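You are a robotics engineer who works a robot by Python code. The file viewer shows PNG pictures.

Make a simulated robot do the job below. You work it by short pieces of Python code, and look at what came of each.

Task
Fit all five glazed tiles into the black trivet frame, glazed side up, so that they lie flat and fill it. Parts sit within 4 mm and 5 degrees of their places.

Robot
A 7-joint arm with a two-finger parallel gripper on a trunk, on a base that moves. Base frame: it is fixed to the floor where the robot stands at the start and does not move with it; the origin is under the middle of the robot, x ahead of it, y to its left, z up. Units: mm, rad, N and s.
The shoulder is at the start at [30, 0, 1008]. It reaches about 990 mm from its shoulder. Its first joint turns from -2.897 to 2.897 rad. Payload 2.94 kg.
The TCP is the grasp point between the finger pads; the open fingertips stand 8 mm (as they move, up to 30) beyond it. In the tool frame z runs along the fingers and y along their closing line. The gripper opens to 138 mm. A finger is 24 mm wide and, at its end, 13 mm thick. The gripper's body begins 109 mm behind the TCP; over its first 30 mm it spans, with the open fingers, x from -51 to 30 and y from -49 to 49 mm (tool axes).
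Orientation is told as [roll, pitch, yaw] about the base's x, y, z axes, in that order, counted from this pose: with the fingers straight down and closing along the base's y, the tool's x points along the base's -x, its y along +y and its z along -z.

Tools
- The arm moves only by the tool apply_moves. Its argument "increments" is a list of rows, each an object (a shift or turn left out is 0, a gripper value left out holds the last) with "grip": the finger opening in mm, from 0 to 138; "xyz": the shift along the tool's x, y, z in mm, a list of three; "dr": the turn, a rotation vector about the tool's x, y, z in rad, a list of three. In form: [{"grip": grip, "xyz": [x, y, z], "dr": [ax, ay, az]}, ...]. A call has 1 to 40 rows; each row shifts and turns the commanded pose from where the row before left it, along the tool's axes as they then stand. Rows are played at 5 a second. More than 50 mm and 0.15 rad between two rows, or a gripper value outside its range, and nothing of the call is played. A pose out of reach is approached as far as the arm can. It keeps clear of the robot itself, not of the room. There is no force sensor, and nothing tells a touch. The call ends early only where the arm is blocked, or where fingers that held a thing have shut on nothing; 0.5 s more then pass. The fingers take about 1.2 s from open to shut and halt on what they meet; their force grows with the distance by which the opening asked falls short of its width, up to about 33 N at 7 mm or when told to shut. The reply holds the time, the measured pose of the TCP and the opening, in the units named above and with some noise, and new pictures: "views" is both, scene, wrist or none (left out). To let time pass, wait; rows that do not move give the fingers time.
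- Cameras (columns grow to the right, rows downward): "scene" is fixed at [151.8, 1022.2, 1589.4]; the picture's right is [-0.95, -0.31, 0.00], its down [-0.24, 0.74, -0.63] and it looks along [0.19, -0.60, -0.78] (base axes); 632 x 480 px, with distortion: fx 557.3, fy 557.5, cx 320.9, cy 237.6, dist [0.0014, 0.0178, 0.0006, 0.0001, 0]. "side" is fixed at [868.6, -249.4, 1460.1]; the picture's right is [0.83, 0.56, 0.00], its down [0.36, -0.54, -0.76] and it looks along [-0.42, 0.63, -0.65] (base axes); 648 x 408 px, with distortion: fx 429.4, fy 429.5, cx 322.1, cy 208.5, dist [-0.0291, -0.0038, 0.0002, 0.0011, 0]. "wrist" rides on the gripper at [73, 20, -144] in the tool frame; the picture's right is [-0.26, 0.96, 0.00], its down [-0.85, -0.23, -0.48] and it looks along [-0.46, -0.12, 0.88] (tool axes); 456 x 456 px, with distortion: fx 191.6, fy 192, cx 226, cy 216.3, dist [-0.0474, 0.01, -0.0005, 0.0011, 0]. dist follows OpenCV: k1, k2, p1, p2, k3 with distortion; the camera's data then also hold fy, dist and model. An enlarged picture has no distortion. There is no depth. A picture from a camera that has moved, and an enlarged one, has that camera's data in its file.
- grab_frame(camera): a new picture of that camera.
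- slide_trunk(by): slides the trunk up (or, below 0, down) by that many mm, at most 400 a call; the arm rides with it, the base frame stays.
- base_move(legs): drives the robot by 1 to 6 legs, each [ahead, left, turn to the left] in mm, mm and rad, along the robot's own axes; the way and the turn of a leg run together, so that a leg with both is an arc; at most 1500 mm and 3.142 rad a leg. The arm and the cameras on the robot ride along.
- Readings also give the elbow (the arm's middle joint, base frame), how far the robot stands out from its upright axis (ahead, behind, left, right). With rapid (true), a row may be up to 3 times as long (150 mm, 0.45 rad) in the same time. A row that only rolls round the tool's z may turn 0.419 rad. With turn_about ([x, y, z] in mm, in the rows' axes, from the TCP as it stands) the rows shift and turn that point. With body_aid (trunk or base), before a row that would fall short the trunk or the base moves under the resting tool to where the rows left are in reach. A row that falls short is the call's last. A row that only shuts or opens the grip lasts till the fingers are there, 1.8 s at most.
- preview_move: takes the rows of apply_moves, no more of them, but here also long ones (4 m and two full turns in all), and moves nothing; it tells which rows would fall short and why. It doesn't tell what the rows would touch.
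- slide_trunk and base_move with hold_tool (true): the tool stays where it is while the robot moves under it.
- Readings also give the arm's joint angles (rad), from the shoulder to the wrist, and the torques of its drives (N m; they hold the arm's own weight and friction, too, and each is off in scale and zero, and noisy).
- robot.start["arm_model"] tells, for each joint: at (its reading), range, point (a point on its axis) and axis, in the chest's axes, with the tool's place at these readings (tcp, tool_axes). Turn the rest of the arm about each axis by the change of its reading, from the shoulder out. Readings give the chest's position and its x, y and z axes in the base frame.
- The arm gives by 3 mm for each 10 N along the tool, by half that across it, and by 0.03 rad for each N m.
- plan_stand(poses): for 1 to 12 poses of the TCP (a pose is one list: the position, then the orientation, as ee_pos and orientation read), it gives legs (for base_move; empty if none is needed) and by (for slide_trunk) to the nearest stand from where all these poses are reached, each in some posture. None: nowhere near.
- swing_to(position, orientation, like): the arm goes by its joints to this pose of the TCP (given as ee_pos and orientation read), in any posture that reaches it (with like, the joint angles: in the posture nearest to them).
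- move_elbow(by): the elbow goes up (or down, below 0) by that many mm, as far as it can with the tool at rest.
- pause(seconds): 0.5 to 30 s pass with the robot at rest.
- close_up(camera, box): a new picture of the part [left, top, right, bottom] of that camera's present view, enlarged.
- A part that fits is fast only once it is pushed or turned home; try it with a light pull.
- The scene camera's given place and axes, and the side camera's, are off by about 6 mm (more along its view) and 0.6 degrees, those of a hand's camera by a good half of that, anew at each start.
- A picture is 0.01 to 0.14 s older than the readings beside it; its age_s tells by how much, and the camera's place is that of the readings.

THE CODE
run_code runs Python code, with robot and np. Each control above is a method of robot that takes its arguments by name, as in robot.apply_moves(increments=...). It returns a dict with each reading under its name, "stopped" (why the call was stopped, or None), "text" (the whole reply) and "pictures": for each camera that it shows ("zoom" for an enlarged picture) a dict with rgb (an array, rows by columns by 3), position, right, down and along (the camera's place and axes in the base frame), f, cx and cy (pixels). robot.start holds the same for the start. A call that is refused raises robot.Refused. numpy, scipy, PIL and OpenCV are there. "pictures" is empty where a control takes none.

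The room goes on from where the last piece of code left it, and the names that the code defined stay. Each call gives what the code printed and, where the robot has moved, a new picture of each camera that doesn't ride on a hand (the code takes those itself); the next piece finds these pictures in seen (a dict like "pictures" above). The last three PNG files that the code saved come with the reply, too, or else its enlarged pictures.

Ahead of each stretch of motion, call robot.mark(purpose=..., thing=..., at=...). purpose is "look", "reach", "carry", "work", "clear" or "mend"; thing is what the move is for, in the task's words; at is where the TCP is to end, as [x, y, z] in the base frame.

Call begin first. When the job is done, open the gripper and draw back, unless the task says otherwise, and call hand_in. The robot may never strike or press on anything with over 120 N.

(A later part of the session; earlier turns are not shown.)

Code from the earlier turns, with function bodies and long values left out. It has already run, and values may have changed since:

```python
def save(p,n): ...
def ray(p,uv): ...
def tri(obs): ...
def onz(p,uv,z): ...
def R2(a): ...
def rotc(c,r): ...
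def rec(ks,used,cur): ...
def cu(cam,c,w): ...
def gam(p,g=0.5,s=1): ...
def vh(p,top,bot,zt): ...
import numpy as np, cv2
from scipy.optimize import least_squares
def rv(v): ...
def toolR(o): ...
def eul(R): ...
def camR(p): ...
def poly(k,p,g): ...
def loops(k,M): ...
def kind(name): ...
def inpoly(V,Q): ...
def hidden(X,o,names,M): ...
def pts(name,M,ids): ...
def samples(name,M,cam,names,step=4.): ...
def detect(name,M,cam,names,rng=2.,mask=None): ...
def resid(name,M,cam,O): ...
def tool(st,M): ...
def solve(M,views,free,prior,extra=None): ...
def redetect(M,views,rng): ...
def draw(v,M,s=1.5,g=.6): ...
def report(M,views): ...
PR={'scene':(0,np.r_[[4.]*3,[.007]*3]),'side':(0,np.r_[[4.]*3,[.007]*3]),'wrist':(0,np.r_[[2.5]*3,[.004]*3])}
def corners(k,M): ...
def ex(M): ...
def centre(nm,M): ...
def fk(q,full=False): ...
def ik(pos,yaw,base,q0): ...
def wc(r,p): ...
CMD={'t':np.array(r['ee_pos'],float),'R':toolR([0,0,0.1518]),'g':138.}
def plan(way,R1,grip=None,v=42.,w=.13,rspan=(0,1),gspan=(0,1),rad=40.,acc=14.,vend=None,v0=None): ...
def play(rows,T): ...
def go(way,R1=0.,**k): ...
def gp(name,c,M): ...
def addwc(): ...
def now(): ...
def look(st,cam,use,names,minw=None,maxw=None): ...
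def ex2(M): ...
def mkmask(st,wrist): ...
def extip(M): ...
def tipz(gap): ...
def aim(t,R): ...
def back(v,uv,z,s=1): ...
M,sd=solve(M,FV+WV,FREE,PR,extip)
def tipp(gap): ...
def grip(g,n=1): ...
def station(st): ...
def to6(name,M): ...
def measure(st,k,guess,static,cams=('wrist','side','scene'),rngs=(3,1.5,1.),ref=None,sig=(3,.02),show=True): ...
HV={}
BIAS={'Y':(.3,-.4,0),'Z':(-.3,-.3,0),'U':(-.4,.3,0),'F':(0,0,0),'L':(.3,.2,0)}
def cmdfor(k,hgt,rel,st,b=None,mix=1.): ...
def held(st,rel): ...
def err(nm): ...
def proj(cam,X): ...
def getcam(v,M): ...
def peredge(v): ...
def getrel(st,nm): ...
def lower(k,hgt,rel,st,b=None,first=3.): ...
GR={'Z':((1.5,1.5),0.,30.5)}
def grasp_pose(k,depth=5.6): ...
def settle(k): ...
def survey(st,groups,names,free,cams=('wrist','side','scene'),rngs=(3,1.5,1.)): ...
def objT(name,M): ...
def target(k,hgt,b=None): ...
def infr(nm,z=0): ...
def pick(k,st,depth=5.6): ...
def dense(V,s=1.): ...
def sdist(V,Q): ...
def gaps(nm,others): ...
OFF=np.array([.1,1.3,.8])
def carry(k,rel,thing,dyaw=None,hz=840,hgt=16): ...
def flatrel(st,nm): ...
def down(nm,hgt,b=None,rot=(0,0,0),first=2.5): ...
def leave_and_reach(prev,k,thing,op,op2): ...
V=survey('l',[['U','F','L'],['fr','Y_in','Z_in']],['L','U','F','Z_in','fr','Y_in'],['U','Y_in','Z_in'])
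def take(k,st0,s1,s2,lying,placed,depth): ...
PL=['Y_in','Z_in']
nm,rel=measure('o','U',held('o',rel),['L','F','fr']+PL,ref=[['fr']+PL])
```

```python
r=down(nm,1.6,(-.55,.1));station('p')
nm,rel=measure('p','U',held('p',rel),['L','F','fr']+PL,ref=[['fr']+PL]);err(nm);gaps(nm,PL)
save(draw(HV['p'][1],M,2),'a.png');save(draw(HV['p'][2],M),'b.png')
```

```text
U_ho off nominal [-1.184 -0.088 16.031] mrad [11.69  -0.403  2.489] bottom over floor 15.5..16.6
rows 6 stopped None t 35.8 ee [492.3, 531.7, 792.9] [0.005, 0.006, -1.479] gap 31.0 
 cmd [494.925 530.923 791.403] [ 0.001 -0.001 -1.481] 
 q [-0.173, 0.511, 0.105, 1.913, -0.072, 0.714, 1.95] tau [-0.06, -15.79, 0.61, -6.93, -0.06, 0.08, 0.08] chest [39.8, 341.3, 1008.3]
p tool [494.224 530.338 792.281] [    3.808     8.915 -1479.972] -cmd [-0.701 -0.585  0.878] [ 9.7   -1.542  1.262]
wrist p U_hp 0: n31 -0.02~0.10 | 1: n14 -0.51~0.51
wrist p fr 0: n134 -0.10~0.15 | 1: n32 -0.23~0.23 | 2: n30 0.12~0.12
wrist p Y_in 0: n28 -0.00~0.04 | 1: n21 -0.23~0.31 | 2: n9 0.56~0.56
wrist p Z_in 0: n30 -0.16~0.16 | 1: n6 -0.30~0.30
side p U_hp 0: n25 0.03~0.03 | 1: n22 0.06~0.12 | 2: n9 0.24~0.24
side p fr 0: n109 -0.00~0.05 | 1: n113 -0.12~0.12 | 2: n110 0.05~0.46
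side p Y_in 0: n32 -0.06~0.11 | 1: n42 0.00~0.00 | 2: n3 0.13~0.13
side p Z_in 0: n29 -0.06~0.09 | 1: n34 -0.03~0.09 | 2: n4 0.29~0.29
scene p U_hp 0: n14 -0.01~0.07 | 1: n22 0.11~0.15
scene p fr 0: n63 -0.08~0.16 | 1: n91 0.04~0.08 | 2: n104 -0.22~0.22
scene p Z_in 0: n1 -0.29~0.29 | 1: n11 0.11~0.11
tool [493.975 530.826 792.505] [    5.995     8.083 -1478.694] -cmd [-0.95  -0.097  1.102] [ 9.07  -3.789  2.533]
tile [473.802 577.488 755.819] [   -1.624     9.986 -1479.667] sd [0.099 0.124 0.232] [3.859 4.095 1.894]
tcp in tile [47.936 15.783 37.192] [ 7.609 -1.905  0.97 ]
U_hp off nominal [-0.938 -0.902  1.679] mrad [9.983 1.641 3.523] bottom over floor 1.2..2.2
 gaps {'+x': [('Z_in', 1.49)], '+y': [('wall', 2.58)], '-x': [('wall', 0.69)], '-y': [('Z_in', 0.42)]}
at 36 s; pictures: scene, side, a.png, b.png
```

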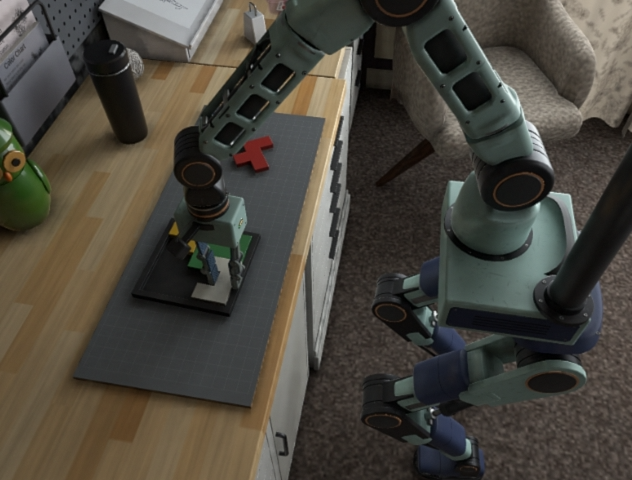

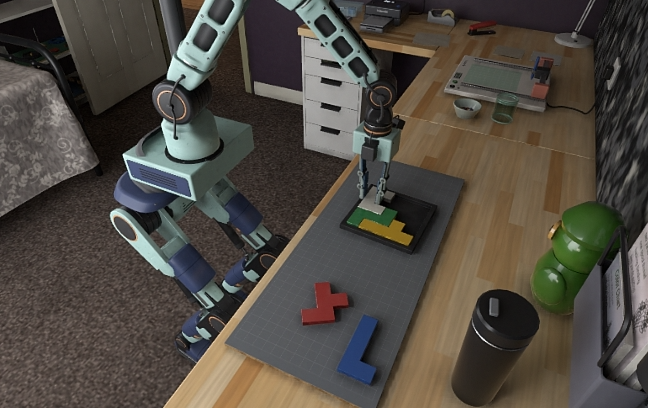

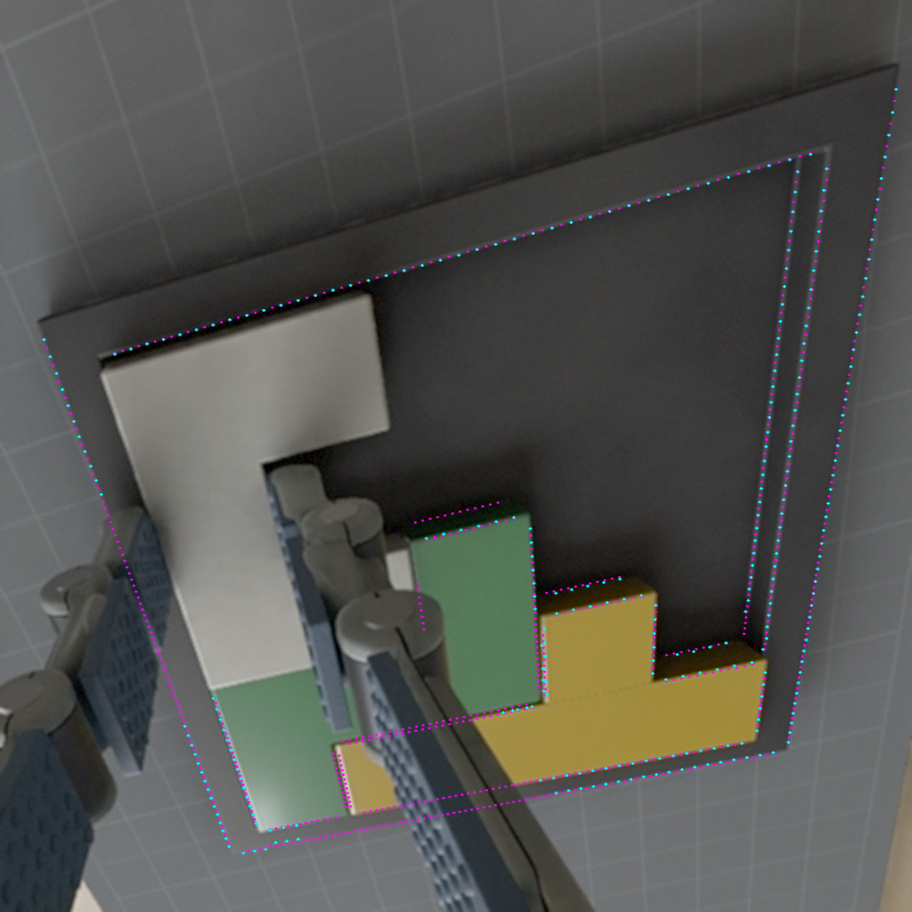

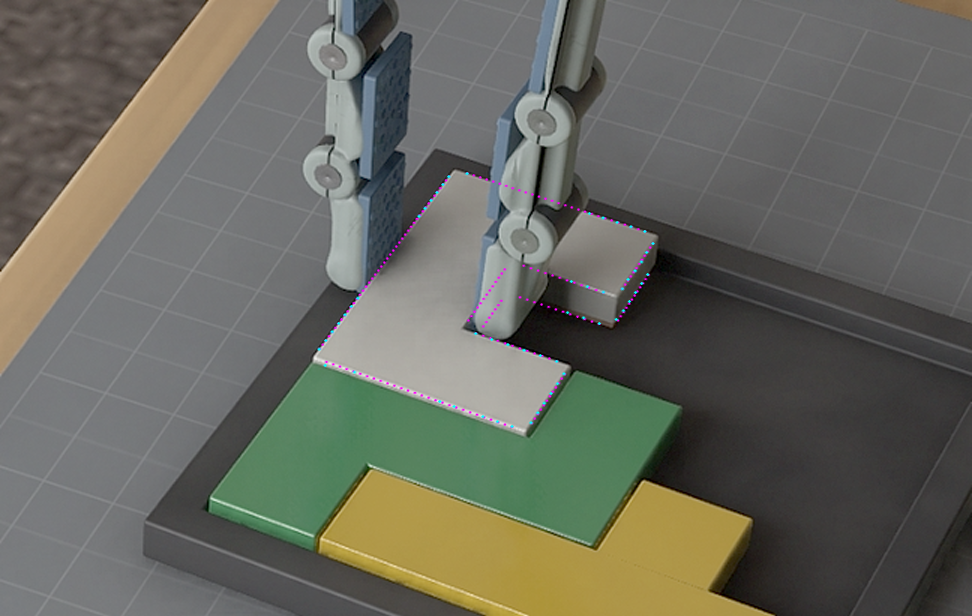

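```python
Rf=objT('fr',M)[1]
r=go([CMD['t']+Rf@[.1,.95,0]]);station('q')
nm,rel=measure('q','U',held('q',rel),['L','F','fr']+PL,ref=[['fr']+PL],show=False);err(nm);gaps(nm,PL)
save(draw(HV['q'][1],M,2),'a.png')
```

```text
rows 1 stopped None t 36.3 ee [492.2, 532.7, 792.5] [0.005, 0.006, -1.479] gap 31.0 
 cmd [494.941 531.879 791.403] [ 0.001 -0.001 -1.481] 
 q [-0.176, 0.513, 0.105, 1.913, -0.072, 0.714, 1.953] tau [0.38, -15.66, -0.21, -6.45, -0.16, -0.04, 0.04] chest [39.8, 341.3, 1008.3]
q tool [494.058 531.536 792.614] [    4.937     6.769 -1479.369] -cmd [-0.883 -0.342  1.211] [ 7.665 -2.857  1.864]
tool [493.72  532.092 792.115] [    6.123     8.029 -1478.393] -cmd [-1.222  0.213  0.712] [ 9.029 -3.92   2.834]
tile [473.6   578.916 755.538] [   -2.413     9.342 -1480.067] sd [0.099 0.129 0.231] [3.554 4.073 1.912]
tcp in tile [48.11  15.705 37.066] [ 8.52  -1.317  1.671]
U_hq off nominal [-1.033  0.526  1.406] mrad [9.339 2.427 3.126] bottom over floor 0.9..1.9
 gaps {'+x': [('Z_in', 1.6)], '+y': [('wall', 1.16)], '-x': [('wall', 0.62)], '-y': [('Z_in', 1.86)]}
at 36 s; pictures: scene, side, a.png
```

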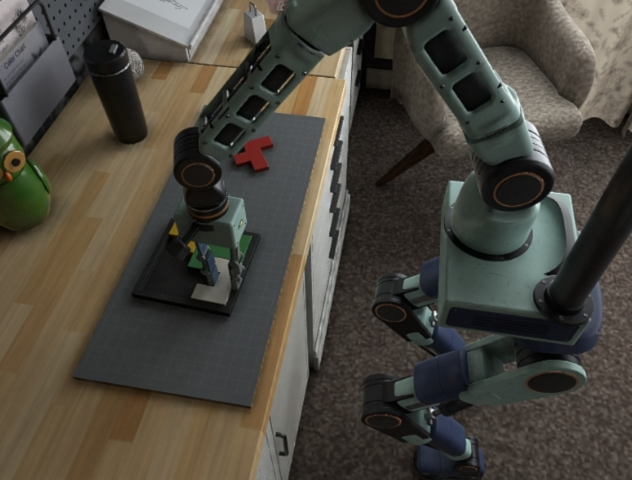

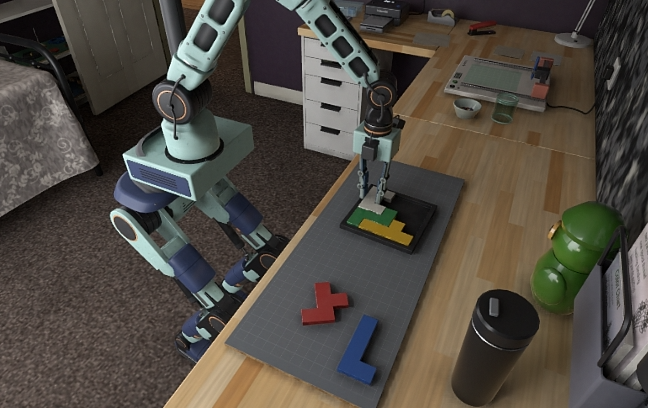

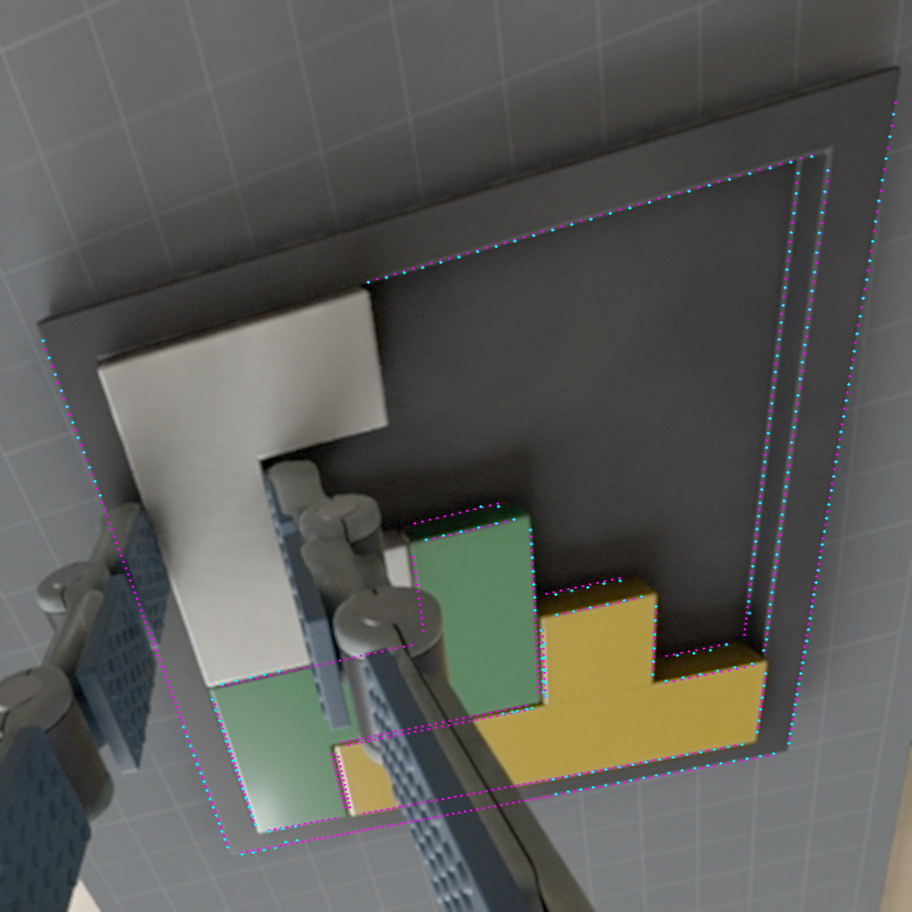

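```python
OFF=np.array([-.4,1.4,.7])
r=leave_and_reach('white tile','F','red tile',43,76);station('r');settle('U');PL=['Y_in','Z_in','U_in']
V=survey('r',[['F','L'],['fr']+PL],['L','F','fr']+PL,['F']+PL)
for n in PL:err(n)
save(draw(V[0],M,2),'a.png');save(draw(V[3],M),'b.png');save(draw(V[5],M),'c.png')
```

```text
rows 1 stopped None t 36.9 ee [492.3, 532.7, 792.6] [0.005, -0.003, -1.481] gap 43.2 
 cmd [494.941 531.879 791.403] [ 0.001 -0.001 -1.481] 
 q [-0.187, 0.515, 0.098, 1.911, -0.08, 0.716, 1.965] tau [0.78, -15.84, 0.72, -6.13, -0.06, 0.02, 0.06] chest [39.7, 341.2, 1008.3]
every row is in reach
rows 13 stopped None t 39.9 ee [584.2, 206.1, 800.6] [0.0, 0.003, -0.865] gap 76.3 
 cmd [587.109 205.777 800.142] [ 0.     0.    -0.868] 
 q [0.508, 0.658, 0.131, 1.62, -0.103, 0.873, 0.679] tau [0.84, -18.01, 0.64, -6.76, -0.1, -0.07, 0.13] chest [38.7, 341.5, 1008.7]
r tool [586.029 204.588 800.456] [  -0.078    1.994 -864.885] -cmd [-1.08  -1.189  0.314] [1.469 1.35  3.246]
wrist r F 0: n38 0.03~0.12 | 1: n14 -0.01~0.14 | 2: n8 0.37~0.37
wrist r L 0: n5 -0.00~0.02 | 1: n20 -0.02~0.02 | 2: n23 0.90~0.90
side r F 0: n42 -0.22~0.25 | 1: n20 -0.10~0.10 | 2: n20 0.94~0.94
side r L 0: n42 0.37~0.41 | 1: n36 -0.03~0.04 | 2: n14 0.82~0.82
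side r fr 0: n76 -0.05~0.06 | 1: n91 -0.12~0.12 | 2: n87 0.05~0.55
side r Y_in 0: n26 -0.09~0.13 | 1: n33 -0.00~0.00 | 2: n3 0.14~0.14
side r Z_in 0: n9 0.11~0.11 | 1: n16 -0.05~0.05 | 2: n4 0.17~0.17
side r U_in 0: n17 0.09~0.09 | 1: n21 -0.01~0.04 | 2: n13 0.20~0.20
scene r F 0: n30 -0.06~0.09 | 1: n30 0.08~0.10 | 2: n23 0.34~0.34
scene r L 0: n27 0.12~0.12 | 1: n14 0.30~0.30 | 2: n9 0.18~0.18
scene r fr 0: n117 0.15~0.16 | 1: n122 0.04~0.08 | 2: n119 -0.20~0.20
scene r Y_in 0: n42 -0.10~0.13 | 1: n38 -0.15~0.15 | 2: n10 0.35~0.35
scene r Z_in 0: n29 -0.64~0.64 | 1: n21 -0.14~0.14 | 2: n6 -0.13~0.15
scene r U_in 0: n39 0.06~0.06 | 1: n42 0.12~0.13 | 2: n5 0.50~0.50
F [567.869 130.639   0.701] moved [-0.064 -0.087 -0.001] sd [0.156 0.081 0.002]
Y_in [520.322 422.157   0.083] moved [ 0.069 -0.038  0.   ] sd [0.118 0.143 0.002]
Z_in [488.63  419.227   0.093] moved [ 0.436 -0.422  0.006] sd [0.197 0.186 0.003]
U_in [474.152 578.559  -1.486] moved [ 0.552 -0.357 -0.005] sd [0.126 0.123 0.002]
tool [586.513 206.213 799.929] [   0.182    2.452 -865.628] -cmd [-0.596  0.436 -0.213] [1.987 1.449 2.503]
Y_in off nominal [-0.112 -0.81   0.   ] mrad [ 0.    0.   -5.02] bottom over floor 0.0..0.0
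Z_in off nominal [-0.434 -0.37   0.   ] mrad [0.    0.    5.248] bottom over floor 0.0..0.0
U_in off nominal [-0.776 -0.037  0.   ] mrad [ 0.     0.    -2.361] bottom over floor 0.0..0.0
at 40 s; pictures: scene, side, a.png, b.png, c.png
```

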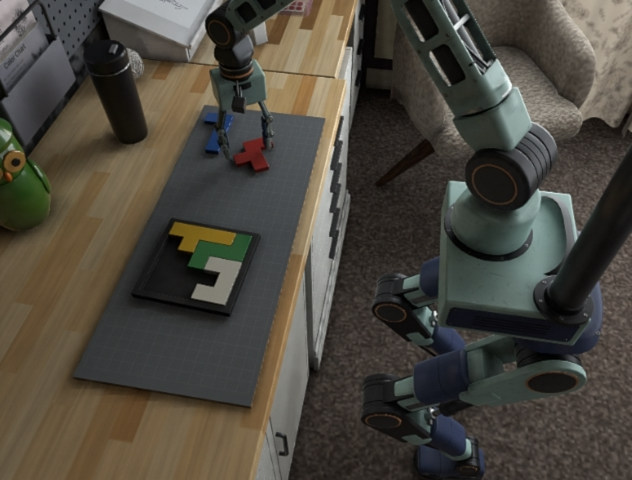

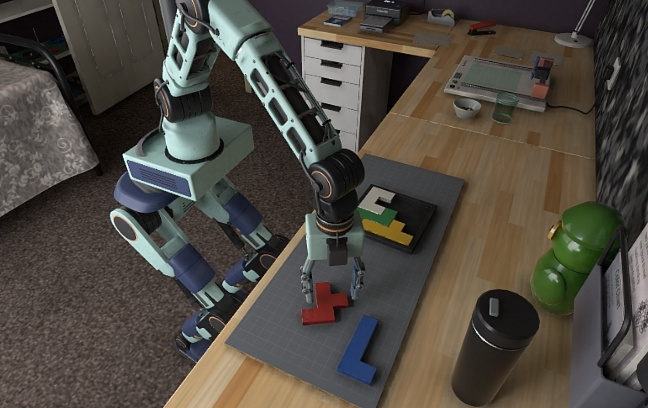

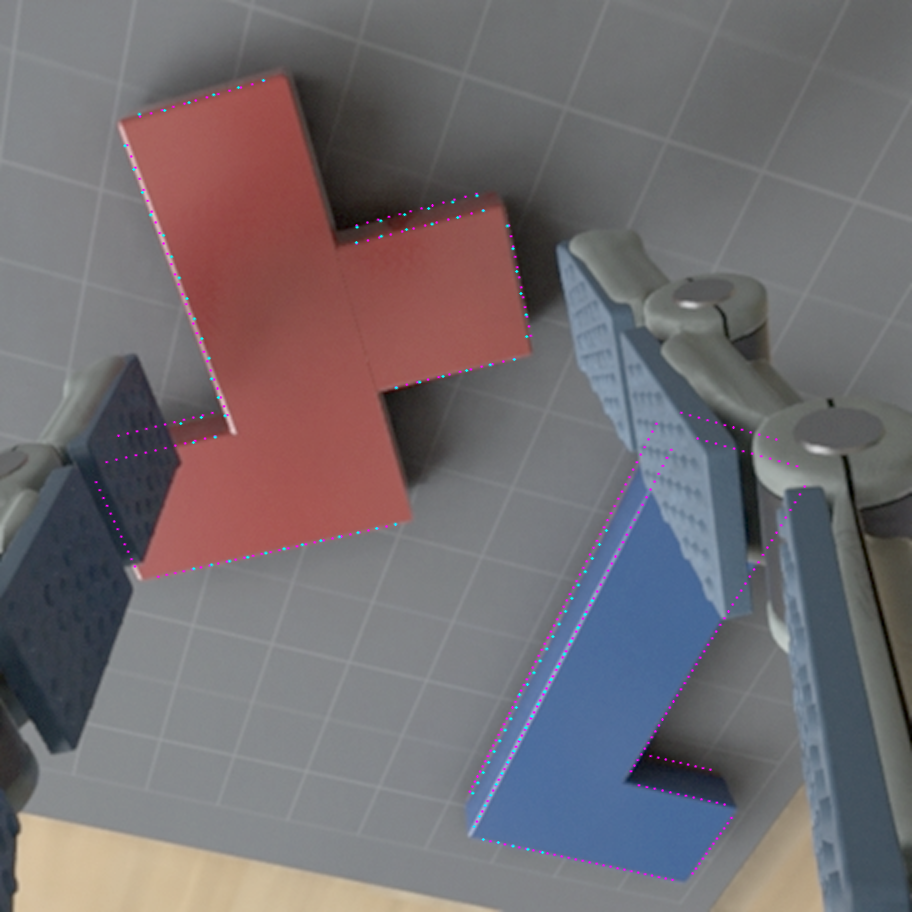

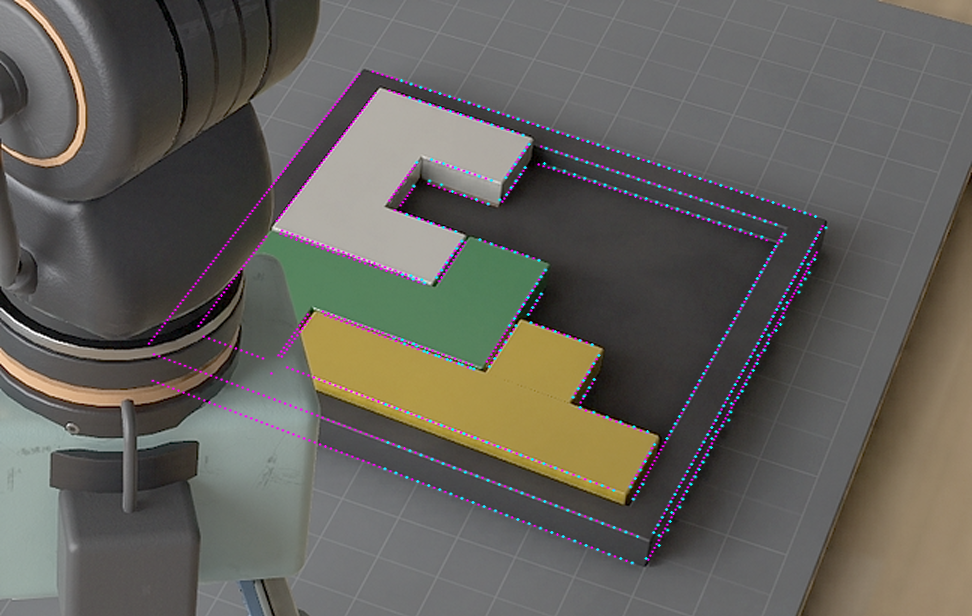

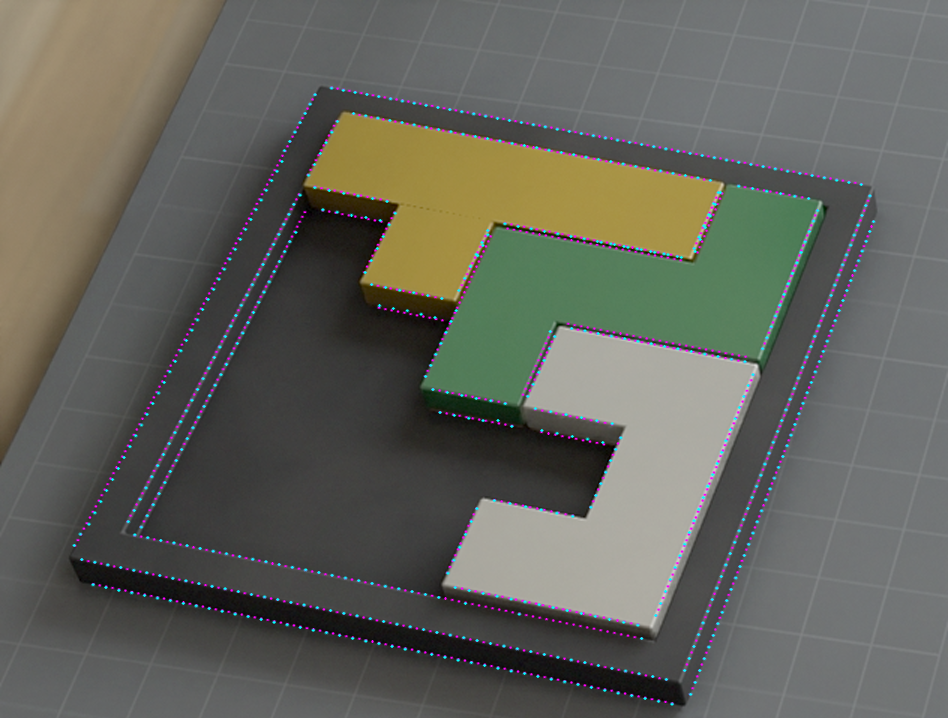

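```python
m,_=solve(M,HV['l'],['Z_in'],PR);M['Z_in']=m['Z_in'].copy();err('Z_in')
cam=getcam(V[0],M);t,R=tool('r',M)
def ft(x): return np.concatenate([proj(cam,(t+R@[11.9*a,x[0]*b,x[1]])[None])[0]-((np.array(u)+.5)/2-.5) for a,b,u in[(1,-1,(135,354)),(-1,-1,(181,461)),(1,1,(556,245))]])
s=least_squares(ft,[38,26]);print(s.x,s.fun,tipz(76.3),M['tip'],tipz(46.1))
assert abs(s.x[1]-tipz(76.3))<1.2
nm,rel=take('F','r','s','t',['L'],PL,6.2)
```

```text
Z_in off nominal [-0.552 -0.189  0.   ] mrad [ 0.     0.    -0.627] bottom over floor 0.0..0.0
[38.621 26.965] [ 0.937 -0.447  0.419  0.537  1.142 -0.141] 25.681292969032413 [11.944 23.48  29.125] 29.166299678710175
Traceback (most recent call last):
  File "code35", line 6, in <module>
    assert abs(s.x[1]-tipz(76.3))<1.2
           ^^^^^^^^^^^^^^^^^^^^^^^^^^
AssertionError
at 40 s; pictures: none, as the robot has not moved
```

```python
t,R=tool('r',M)
for c,cen,n in(('side',(332,292),'a'),('scene',(248,148),'b')):
    v={'cam':c,'st':'r','p':cu(c,cen,90)};cam=getcam(v,M);im=gam(v['p'],.7,1.5).copy()
    for a in(1,-1):
        for b in(1,-1):
            u=proj(cam,(t+R@[11.9*a,38.6*b,25.7])[None])[0];cv2.circle(im,tuple(np.round((u+.5)*1.5-.5).astype(int).tolist()),1,(255,0,255),-1);print(c,a,b,(u+.5)*1.5-.5,(proj(cam,(t+R@[11.9*a,38.6*b,26.7])[None])[0]-u)*1.5)
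    save(im,n+'.png')
```

```text
side 1 1 [681.894 286.499] [-0.246  3.378]
side 1 -1 [271.769 321.053] [0.063 3.377]
side -1 1 [702.188 389.292] [-0.267  3.37 ]
side -1 -1 [283.529 425.35 ] [0.055 3.367]
scene 1 1 [305.714 468.873] [0.617 3.666]
scene 1 -1 [665.386 371.535] [0.377 3.673]
scene -1 1 [272.626 395.719] [0.631 3.671]
scene -1 -1 [628.73  300.568] [0.396 3.677]
at 40 s; pictures: a.png, b.png
```

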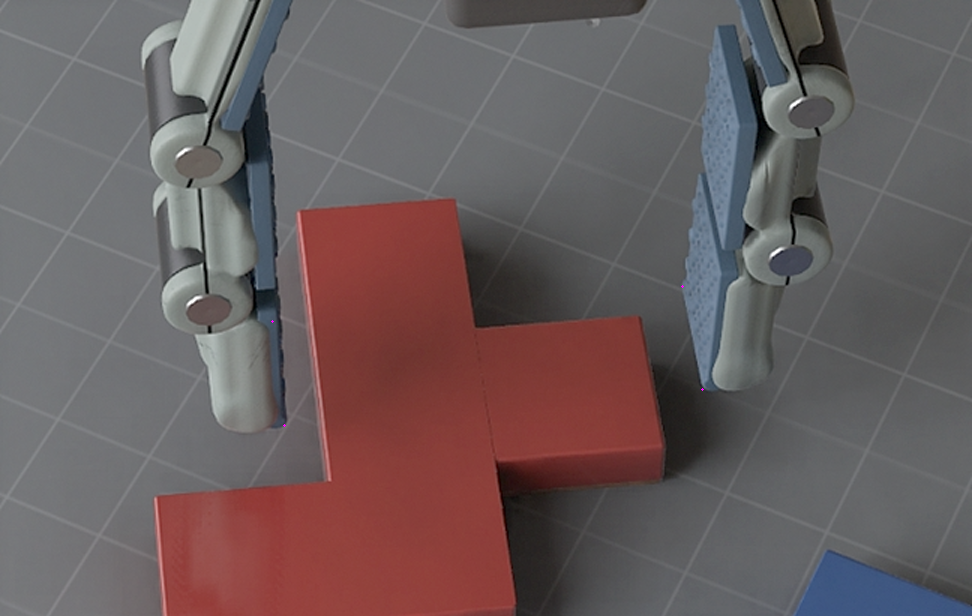

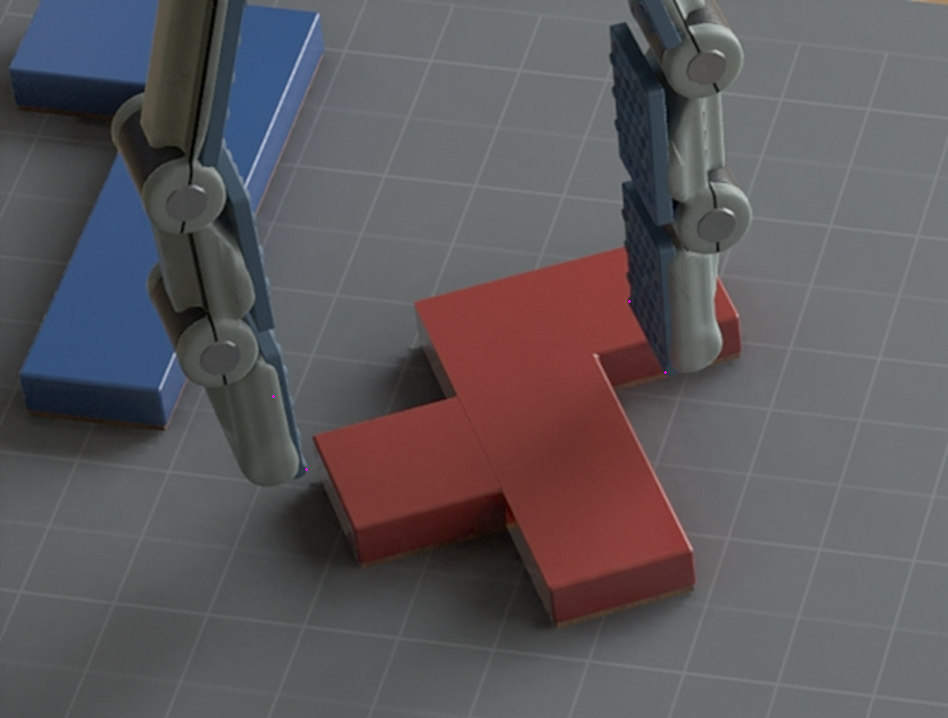

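```python
GR['F']=((2,1.48),-np.pi/2,62.5)
nm,rel=take('F','r','s','t',['L'],PL,5.9)
```

```text
rows 3 stopped None t 40.9 ee [586.1, 207.5, 783.8] [0.0, 0.001, -0.865] gap 76.3 
 cmd [586.738 207.356 782.755] [-0.    -0.002 -0.871] 
 q [0.503, 0.684, 0.126, 1.627, -0.106, 0.838, 0.684] tau [0.75, -18.53, 0.82, -6.58, -0.01, -0.06, 0.05] chest [38.8, 341.5, 1008.7]
s tool [586.493 206.608 783.942] [  -0.595    2.33  -867.057] -cmd [-0.246 -0.749  1.187] [2.785 2.974 4.321]
wrist s F 0: n38 -0.02~0.08 | 1: n15 -0.06~0.17 | 2: n12 0.26~0.26
wrist s L 0: n4 0.03~0.03 | 1: n16 -0.06~0.06 | 2: n20 0.77~0.77
side s F 0: n36 -0.23~0.26 | 1: n20 0.05~0.11 | 2: n3 0.66~0.66
side s L 0: n42 0.11~0.17 | 1: n36 0.03~0.03 | 2: n34 -0.32~0.33
tool [587.194 207.193 783.775] [  -0.591    2.252 -866.292] -cmd [ 0.455 -0.164  1.02 ] [2.727 2.922 5.086]
rows 1 stopped None t 41.6 ee [585.8, 207.4, 783.8] [-0.001, -0.001, -0.874] gap 62.7 
 cmd [586.738 207.356 782.755] [-0.    -0.002 -0.871] 
 q [0.501, 0.682, 0.122, 1.628, -0.105, 0.838, 0.691] tau [-0.08, -18.52, 0.78, -6.87, -0.04, -0.25, 0.04] chest [38.7, 341.5, 1008.7]
t tool [586.217 207.365 784.475] [  -0.45     1.84  -873.453] -cmd [-0.521  0.009  1.72 ] [ 2.513  2.539 -2.075]
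wrist t F_ht 0: n23 -0.01~0.03 | 1: n14 -0.09~0.21 | 2: n12 0.21~0.21
wrist t L 0: n3 0.05~0.05 | 1: n10 -0.03~0.03 | 2: n12 0.77~0.77
side t F_ht 0: n34 -0.06~0.07 | 1: n20 -0.20~0.22 | 2: n20 0.84~0.84
side t L 0: n42 0.09~0.12 | 1: n36 0.03~0.03 | 2: n34 -0.31~0.33
scene t F_ht 0: n21 -0.01~0.05 | 1: n24 -0.00~0.09 | 2: n16 0.26~0.26
scene t L 0: n30 0.03~0.05 | 1: n17 0.25~0.25 | 2: n10 0.19~0.19
tool [586.622 207.198 784.034] [  -0.483    1.778 -873.79 ] -cmd [-0.116 -0.159  1.279] [ 2.445  2.524 -2.412]
tile [568.301 131.201 748.341] [ -1.772  -3.249 701.896] sd [0.145 0.093 0.208] [2.327 4.045 1.87 ]
tcp in tile [63.174 46.14  35.569] [   -3.74      3.533 -1575.692]
at 42 s; pictures: scene, side, a.png, b.png
```

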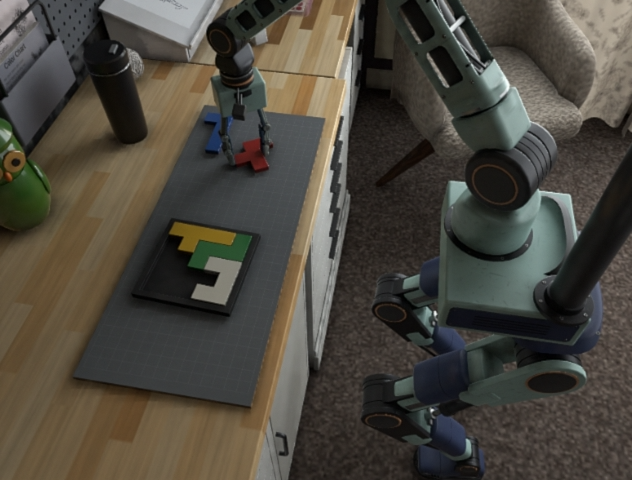

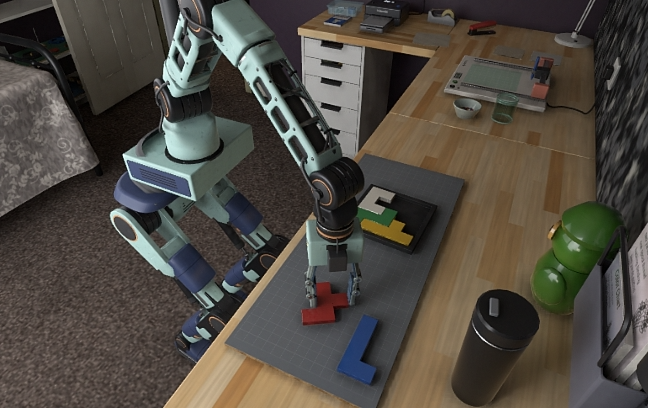

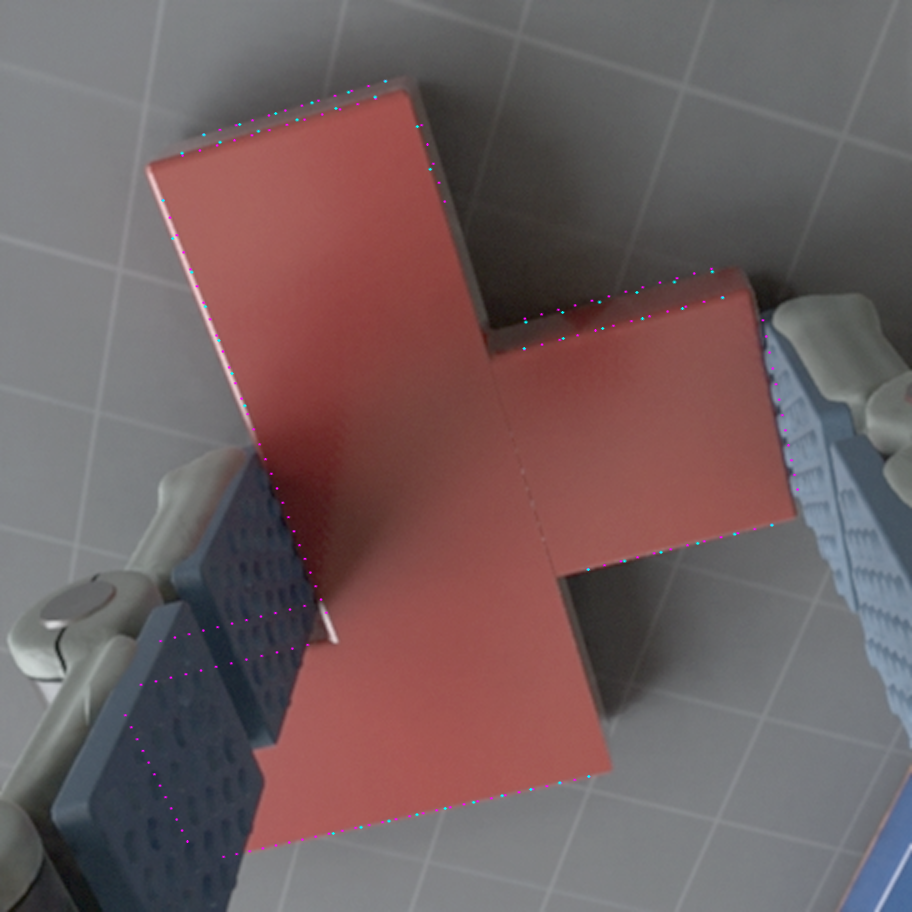

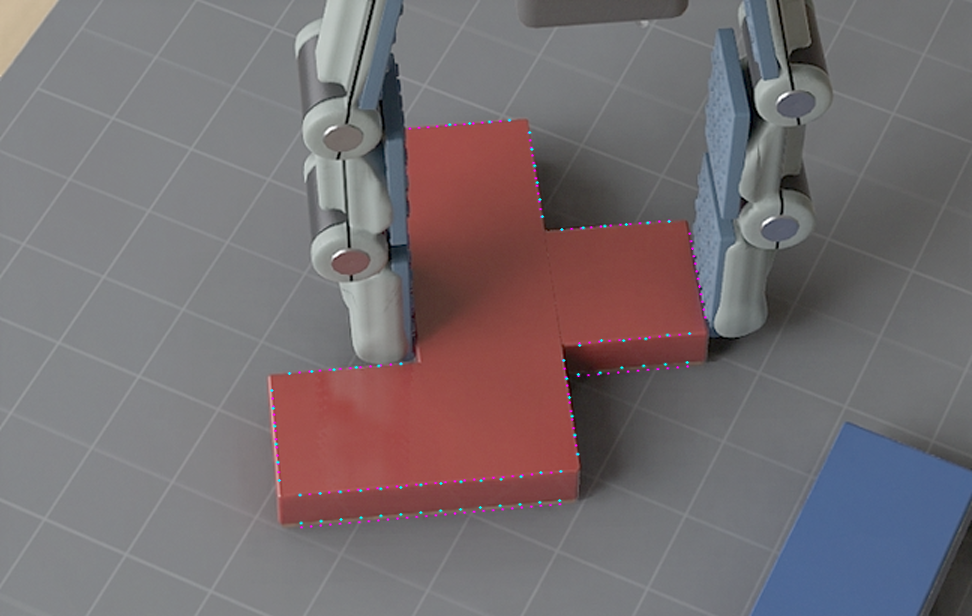

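```python
BIAS['F']=(-.3,.2,0);rel=flatrel('t',nm);OFF=np.array([-.2,.9,.8]);OFFR=np.array([.002,0,0])
r=carry('F',rel,'red tile',hgt=15.3);station('u')
nm,rel=measure('u','F',held('u',rel),['L','fr']+PL,ref=[['fr']+PL]);err(nm);gaps(nm,PL)
save(draw(HV['u'][1],M,2),'a.png');save(draw(HV['u'][2],M),'b.png');save(draw(HV['u'][4],M),'c.png')
```

```text
every row is in reach
rows 15 stopped None t 45.0 ee [555.9, 554.1, 804.2] [0.004, 0.0, 0.085] gap 62.7 
 cmd [558.519 552.591 803.727] [-0.002  0.002  0.083] 
 q [0.04, 0.672, 0.407, 1.639, -0.316, 0.894, 0.553] tau [0.46, -17.87, 2.24, -7.27, -0.04, 0.0, 0.07] chest [38.9, 341.5, 1009.2]
u tool [557.137 554.821 805.056] [ 3.162  1.132 86.623] -cmd [-1.382  2.23   1.329] [ 5.686 -0.331  3.893]
wrist u F_hu 0: n23 0.01~0.03 | 1: n18 -0.01~0.12 | 2: n17 0.05~0.14
wrist u fr 0: n125 0.08~0.08 | 1: n22 -0.00~0.00 | 2: n22 0.17~0.17
wrist u Y_in 0: n22 -0.35~0.35 | 1: n14 -0.21~0.21
wrist u Z_in 0: n39 -0.94~0.94 | 1: n10 -1.14~1.14
wrist u U_in 0: n59 -0.45~0.45
side u F_hu 0: n21 -0.03~0.10 | 1: n32 -0.06~0.07 | 2: n28 0.02~0.05
side u fr 0: n119 0.03~0.05 | 1: n106 -0.12~0.12 | 2: n92 0.03~0.12
side u Y_in 0: n33 -0.10~0.12 | 1: n42 0.00~0.00 | 2: n3 0.15~0.15
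side u Z_in 0: n28 -0.21~0.21 | 1: n28 -0.13~0.13 | 2: n1 0.16~0.16
side u U_in 0: n36 0.04~0.04 | 1: n21 0.05~0.13 | 2: n1 0.26~0.26
scene u F_hu 0: n7 -0.02~0.02 | 1: n18 0.01~0.01 | 2: n19 0.20~0.20
scene u fr 0: n50 -0.06~0.16 | 1: n105 0.06~0.09 | 2: n104 -0.22~0.22
scene u Y_in 1: n6 0.00~0.00
scene u Z_in 0: n12 -0.61~0.61 | 1: n18 0.11~0.11
scene u U_in 0: n37 0.07~0.07 | 1: n36 0.11~0.11
tool [557.188 555.026 804.95 ] [ 4.027  3.572 84.142] -cmd [-1.332  2.435  1.223] [6.345 2.165 1.403]
tile [609.322 496.316 768.202] [  -1.101  -13.649 1663.795] sd [0.109 0.2   0.232] [3.808 3.997 2.125]
tcp in tile [63.793 46.417 35.931] [   -9.631     4.551 -1579.701]
F_hu off nominal [-0.936  1.65  15.193] mrad [13.652 -1.064  5.377] bottom over floor 14.6..15.8
 gaps {'+y': [('wall', 0.11), ('U_in', -0.38)], '-x': [('U_in', 0.74), ('U_in', 0.99), ('Z_in', 0.93)], '-y': [('Z_in', 2.99), ('U_in', 2.68), ('Y_in', 3.79)]}
at 45 s; pictures: scene, side, a.png, b.png, c.png
```

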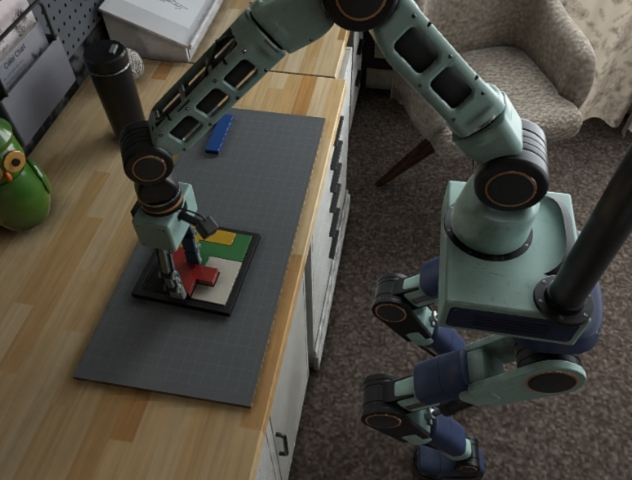

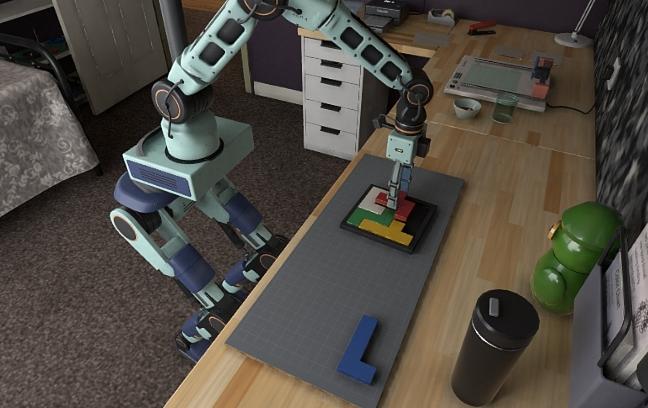

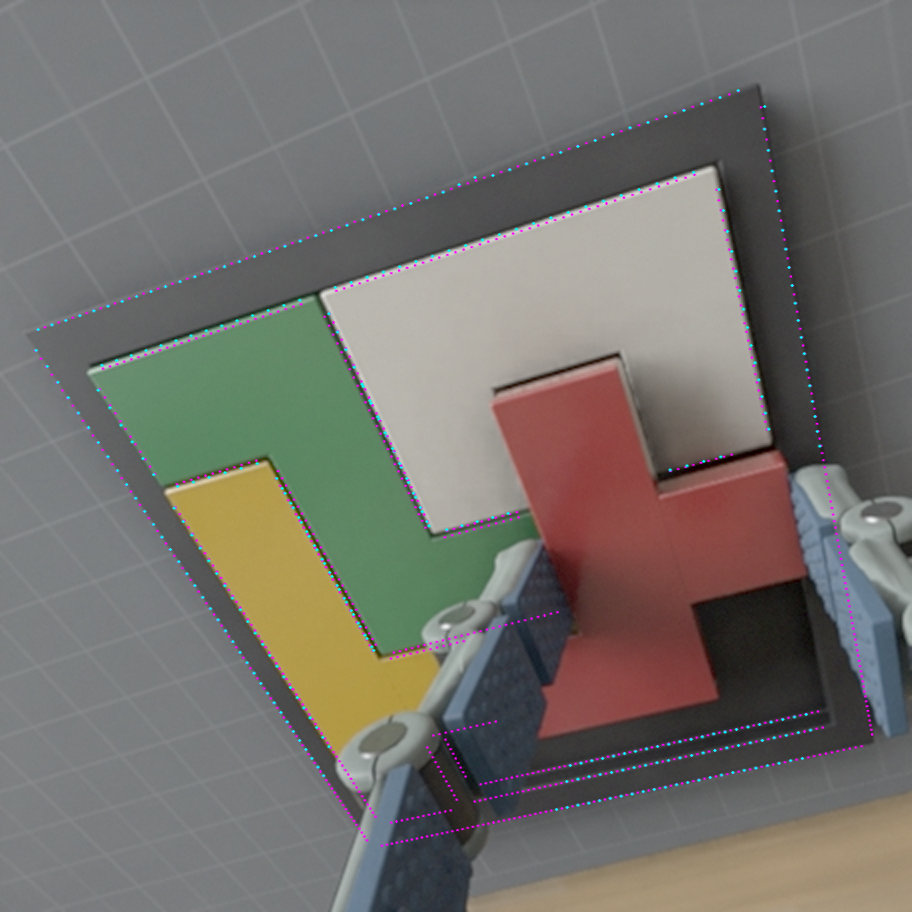

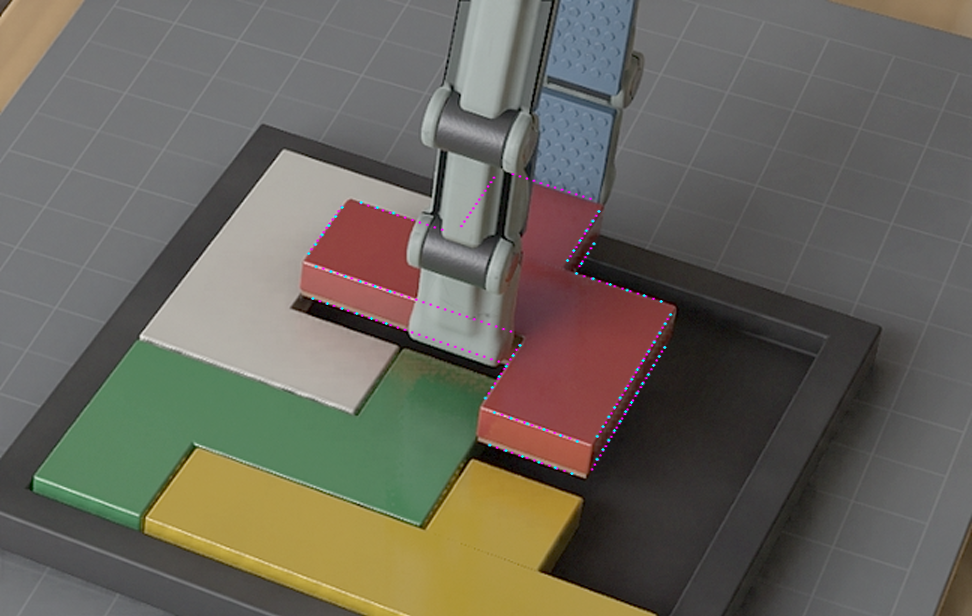

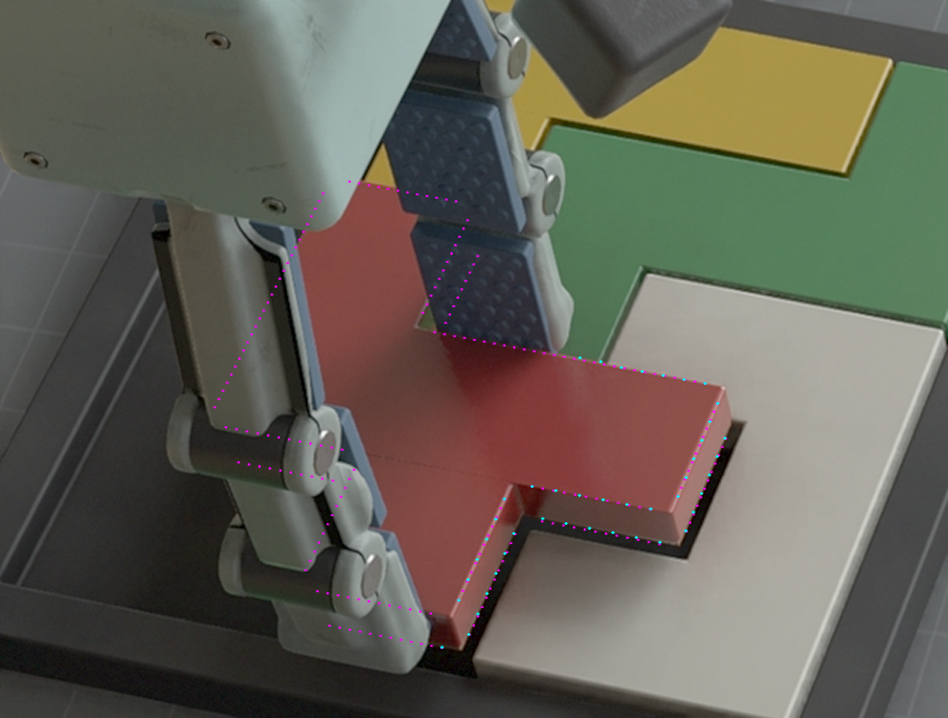

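```python
r=down(nm,13.0,(-.2,.5),first=1.5);station('v')
nm,rel=measure('v','F',held('v',rel),['L','fr']+PL,ref=[['fr']],show=False);e,a=err(nm);G=gaps(nm,PL)
save(draw(HV['v'][0],M,2),'a.png');save(draw(HV['v'][4],M),'c.png')
```

```text
F_hu off nominal [-0.936  1.65  15.193] mrad [13.652 -1.064  5.377] bottom over floor 14.6..15.8
rows 2 stopped None t 45.6 ee [557.3, 552.6, 802.6] [0.006, 0.0, 0.085] gap 62.7 
 cmd [559.353 551.51  801.534] [-0.002  0.002  0.083] 
 q [0.044, 0.675, 0.405, 1.641, -0.318, 0.89, 0.55] tau [0.65, -18.28, 2.35, -6.98, -0.14, -0.06, 0.07] chest [38.9, 341.5, 1009.2]
v tool [558.422 552.189 802.824] [ 5.079  1.062 86.504] -cmd [-0.931  0.679  1.29 ] [ 7.603 -0.24   3.772]
tool [557.851 552.822 803.413] [ 4.586  4.166 84.342] -cmd [-1.502  1.312  1.88 ] [6.852 2.804 1.599]
tile [610.032 494.114 766.505] [  -0.594  -14.287 1663.848] sd [0.11  0.198 0.23 ] [3.782 3.988 2.134]
tcp in tile [63.823 46.479 36.027] [   -9.706     4.635 -1579.565]
F_hv off nominal [-0.424 -0.608 13.548] mrad [14.288 -0.555  5.432] bottom over floor 12.9..14.2
 gaps {'+y': [('wall', 2.37), ('U_in', 1.88)], '-x': [('U_in', 1.26), ('U_in', 1.51), ('Z_in', 1.45)], '-y': [('Z_in', 0.73), ('U_in', 0.42), ('Y_in', 1.53)]}
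at 46 s; pictures: scene, side, a.png, c.png
```

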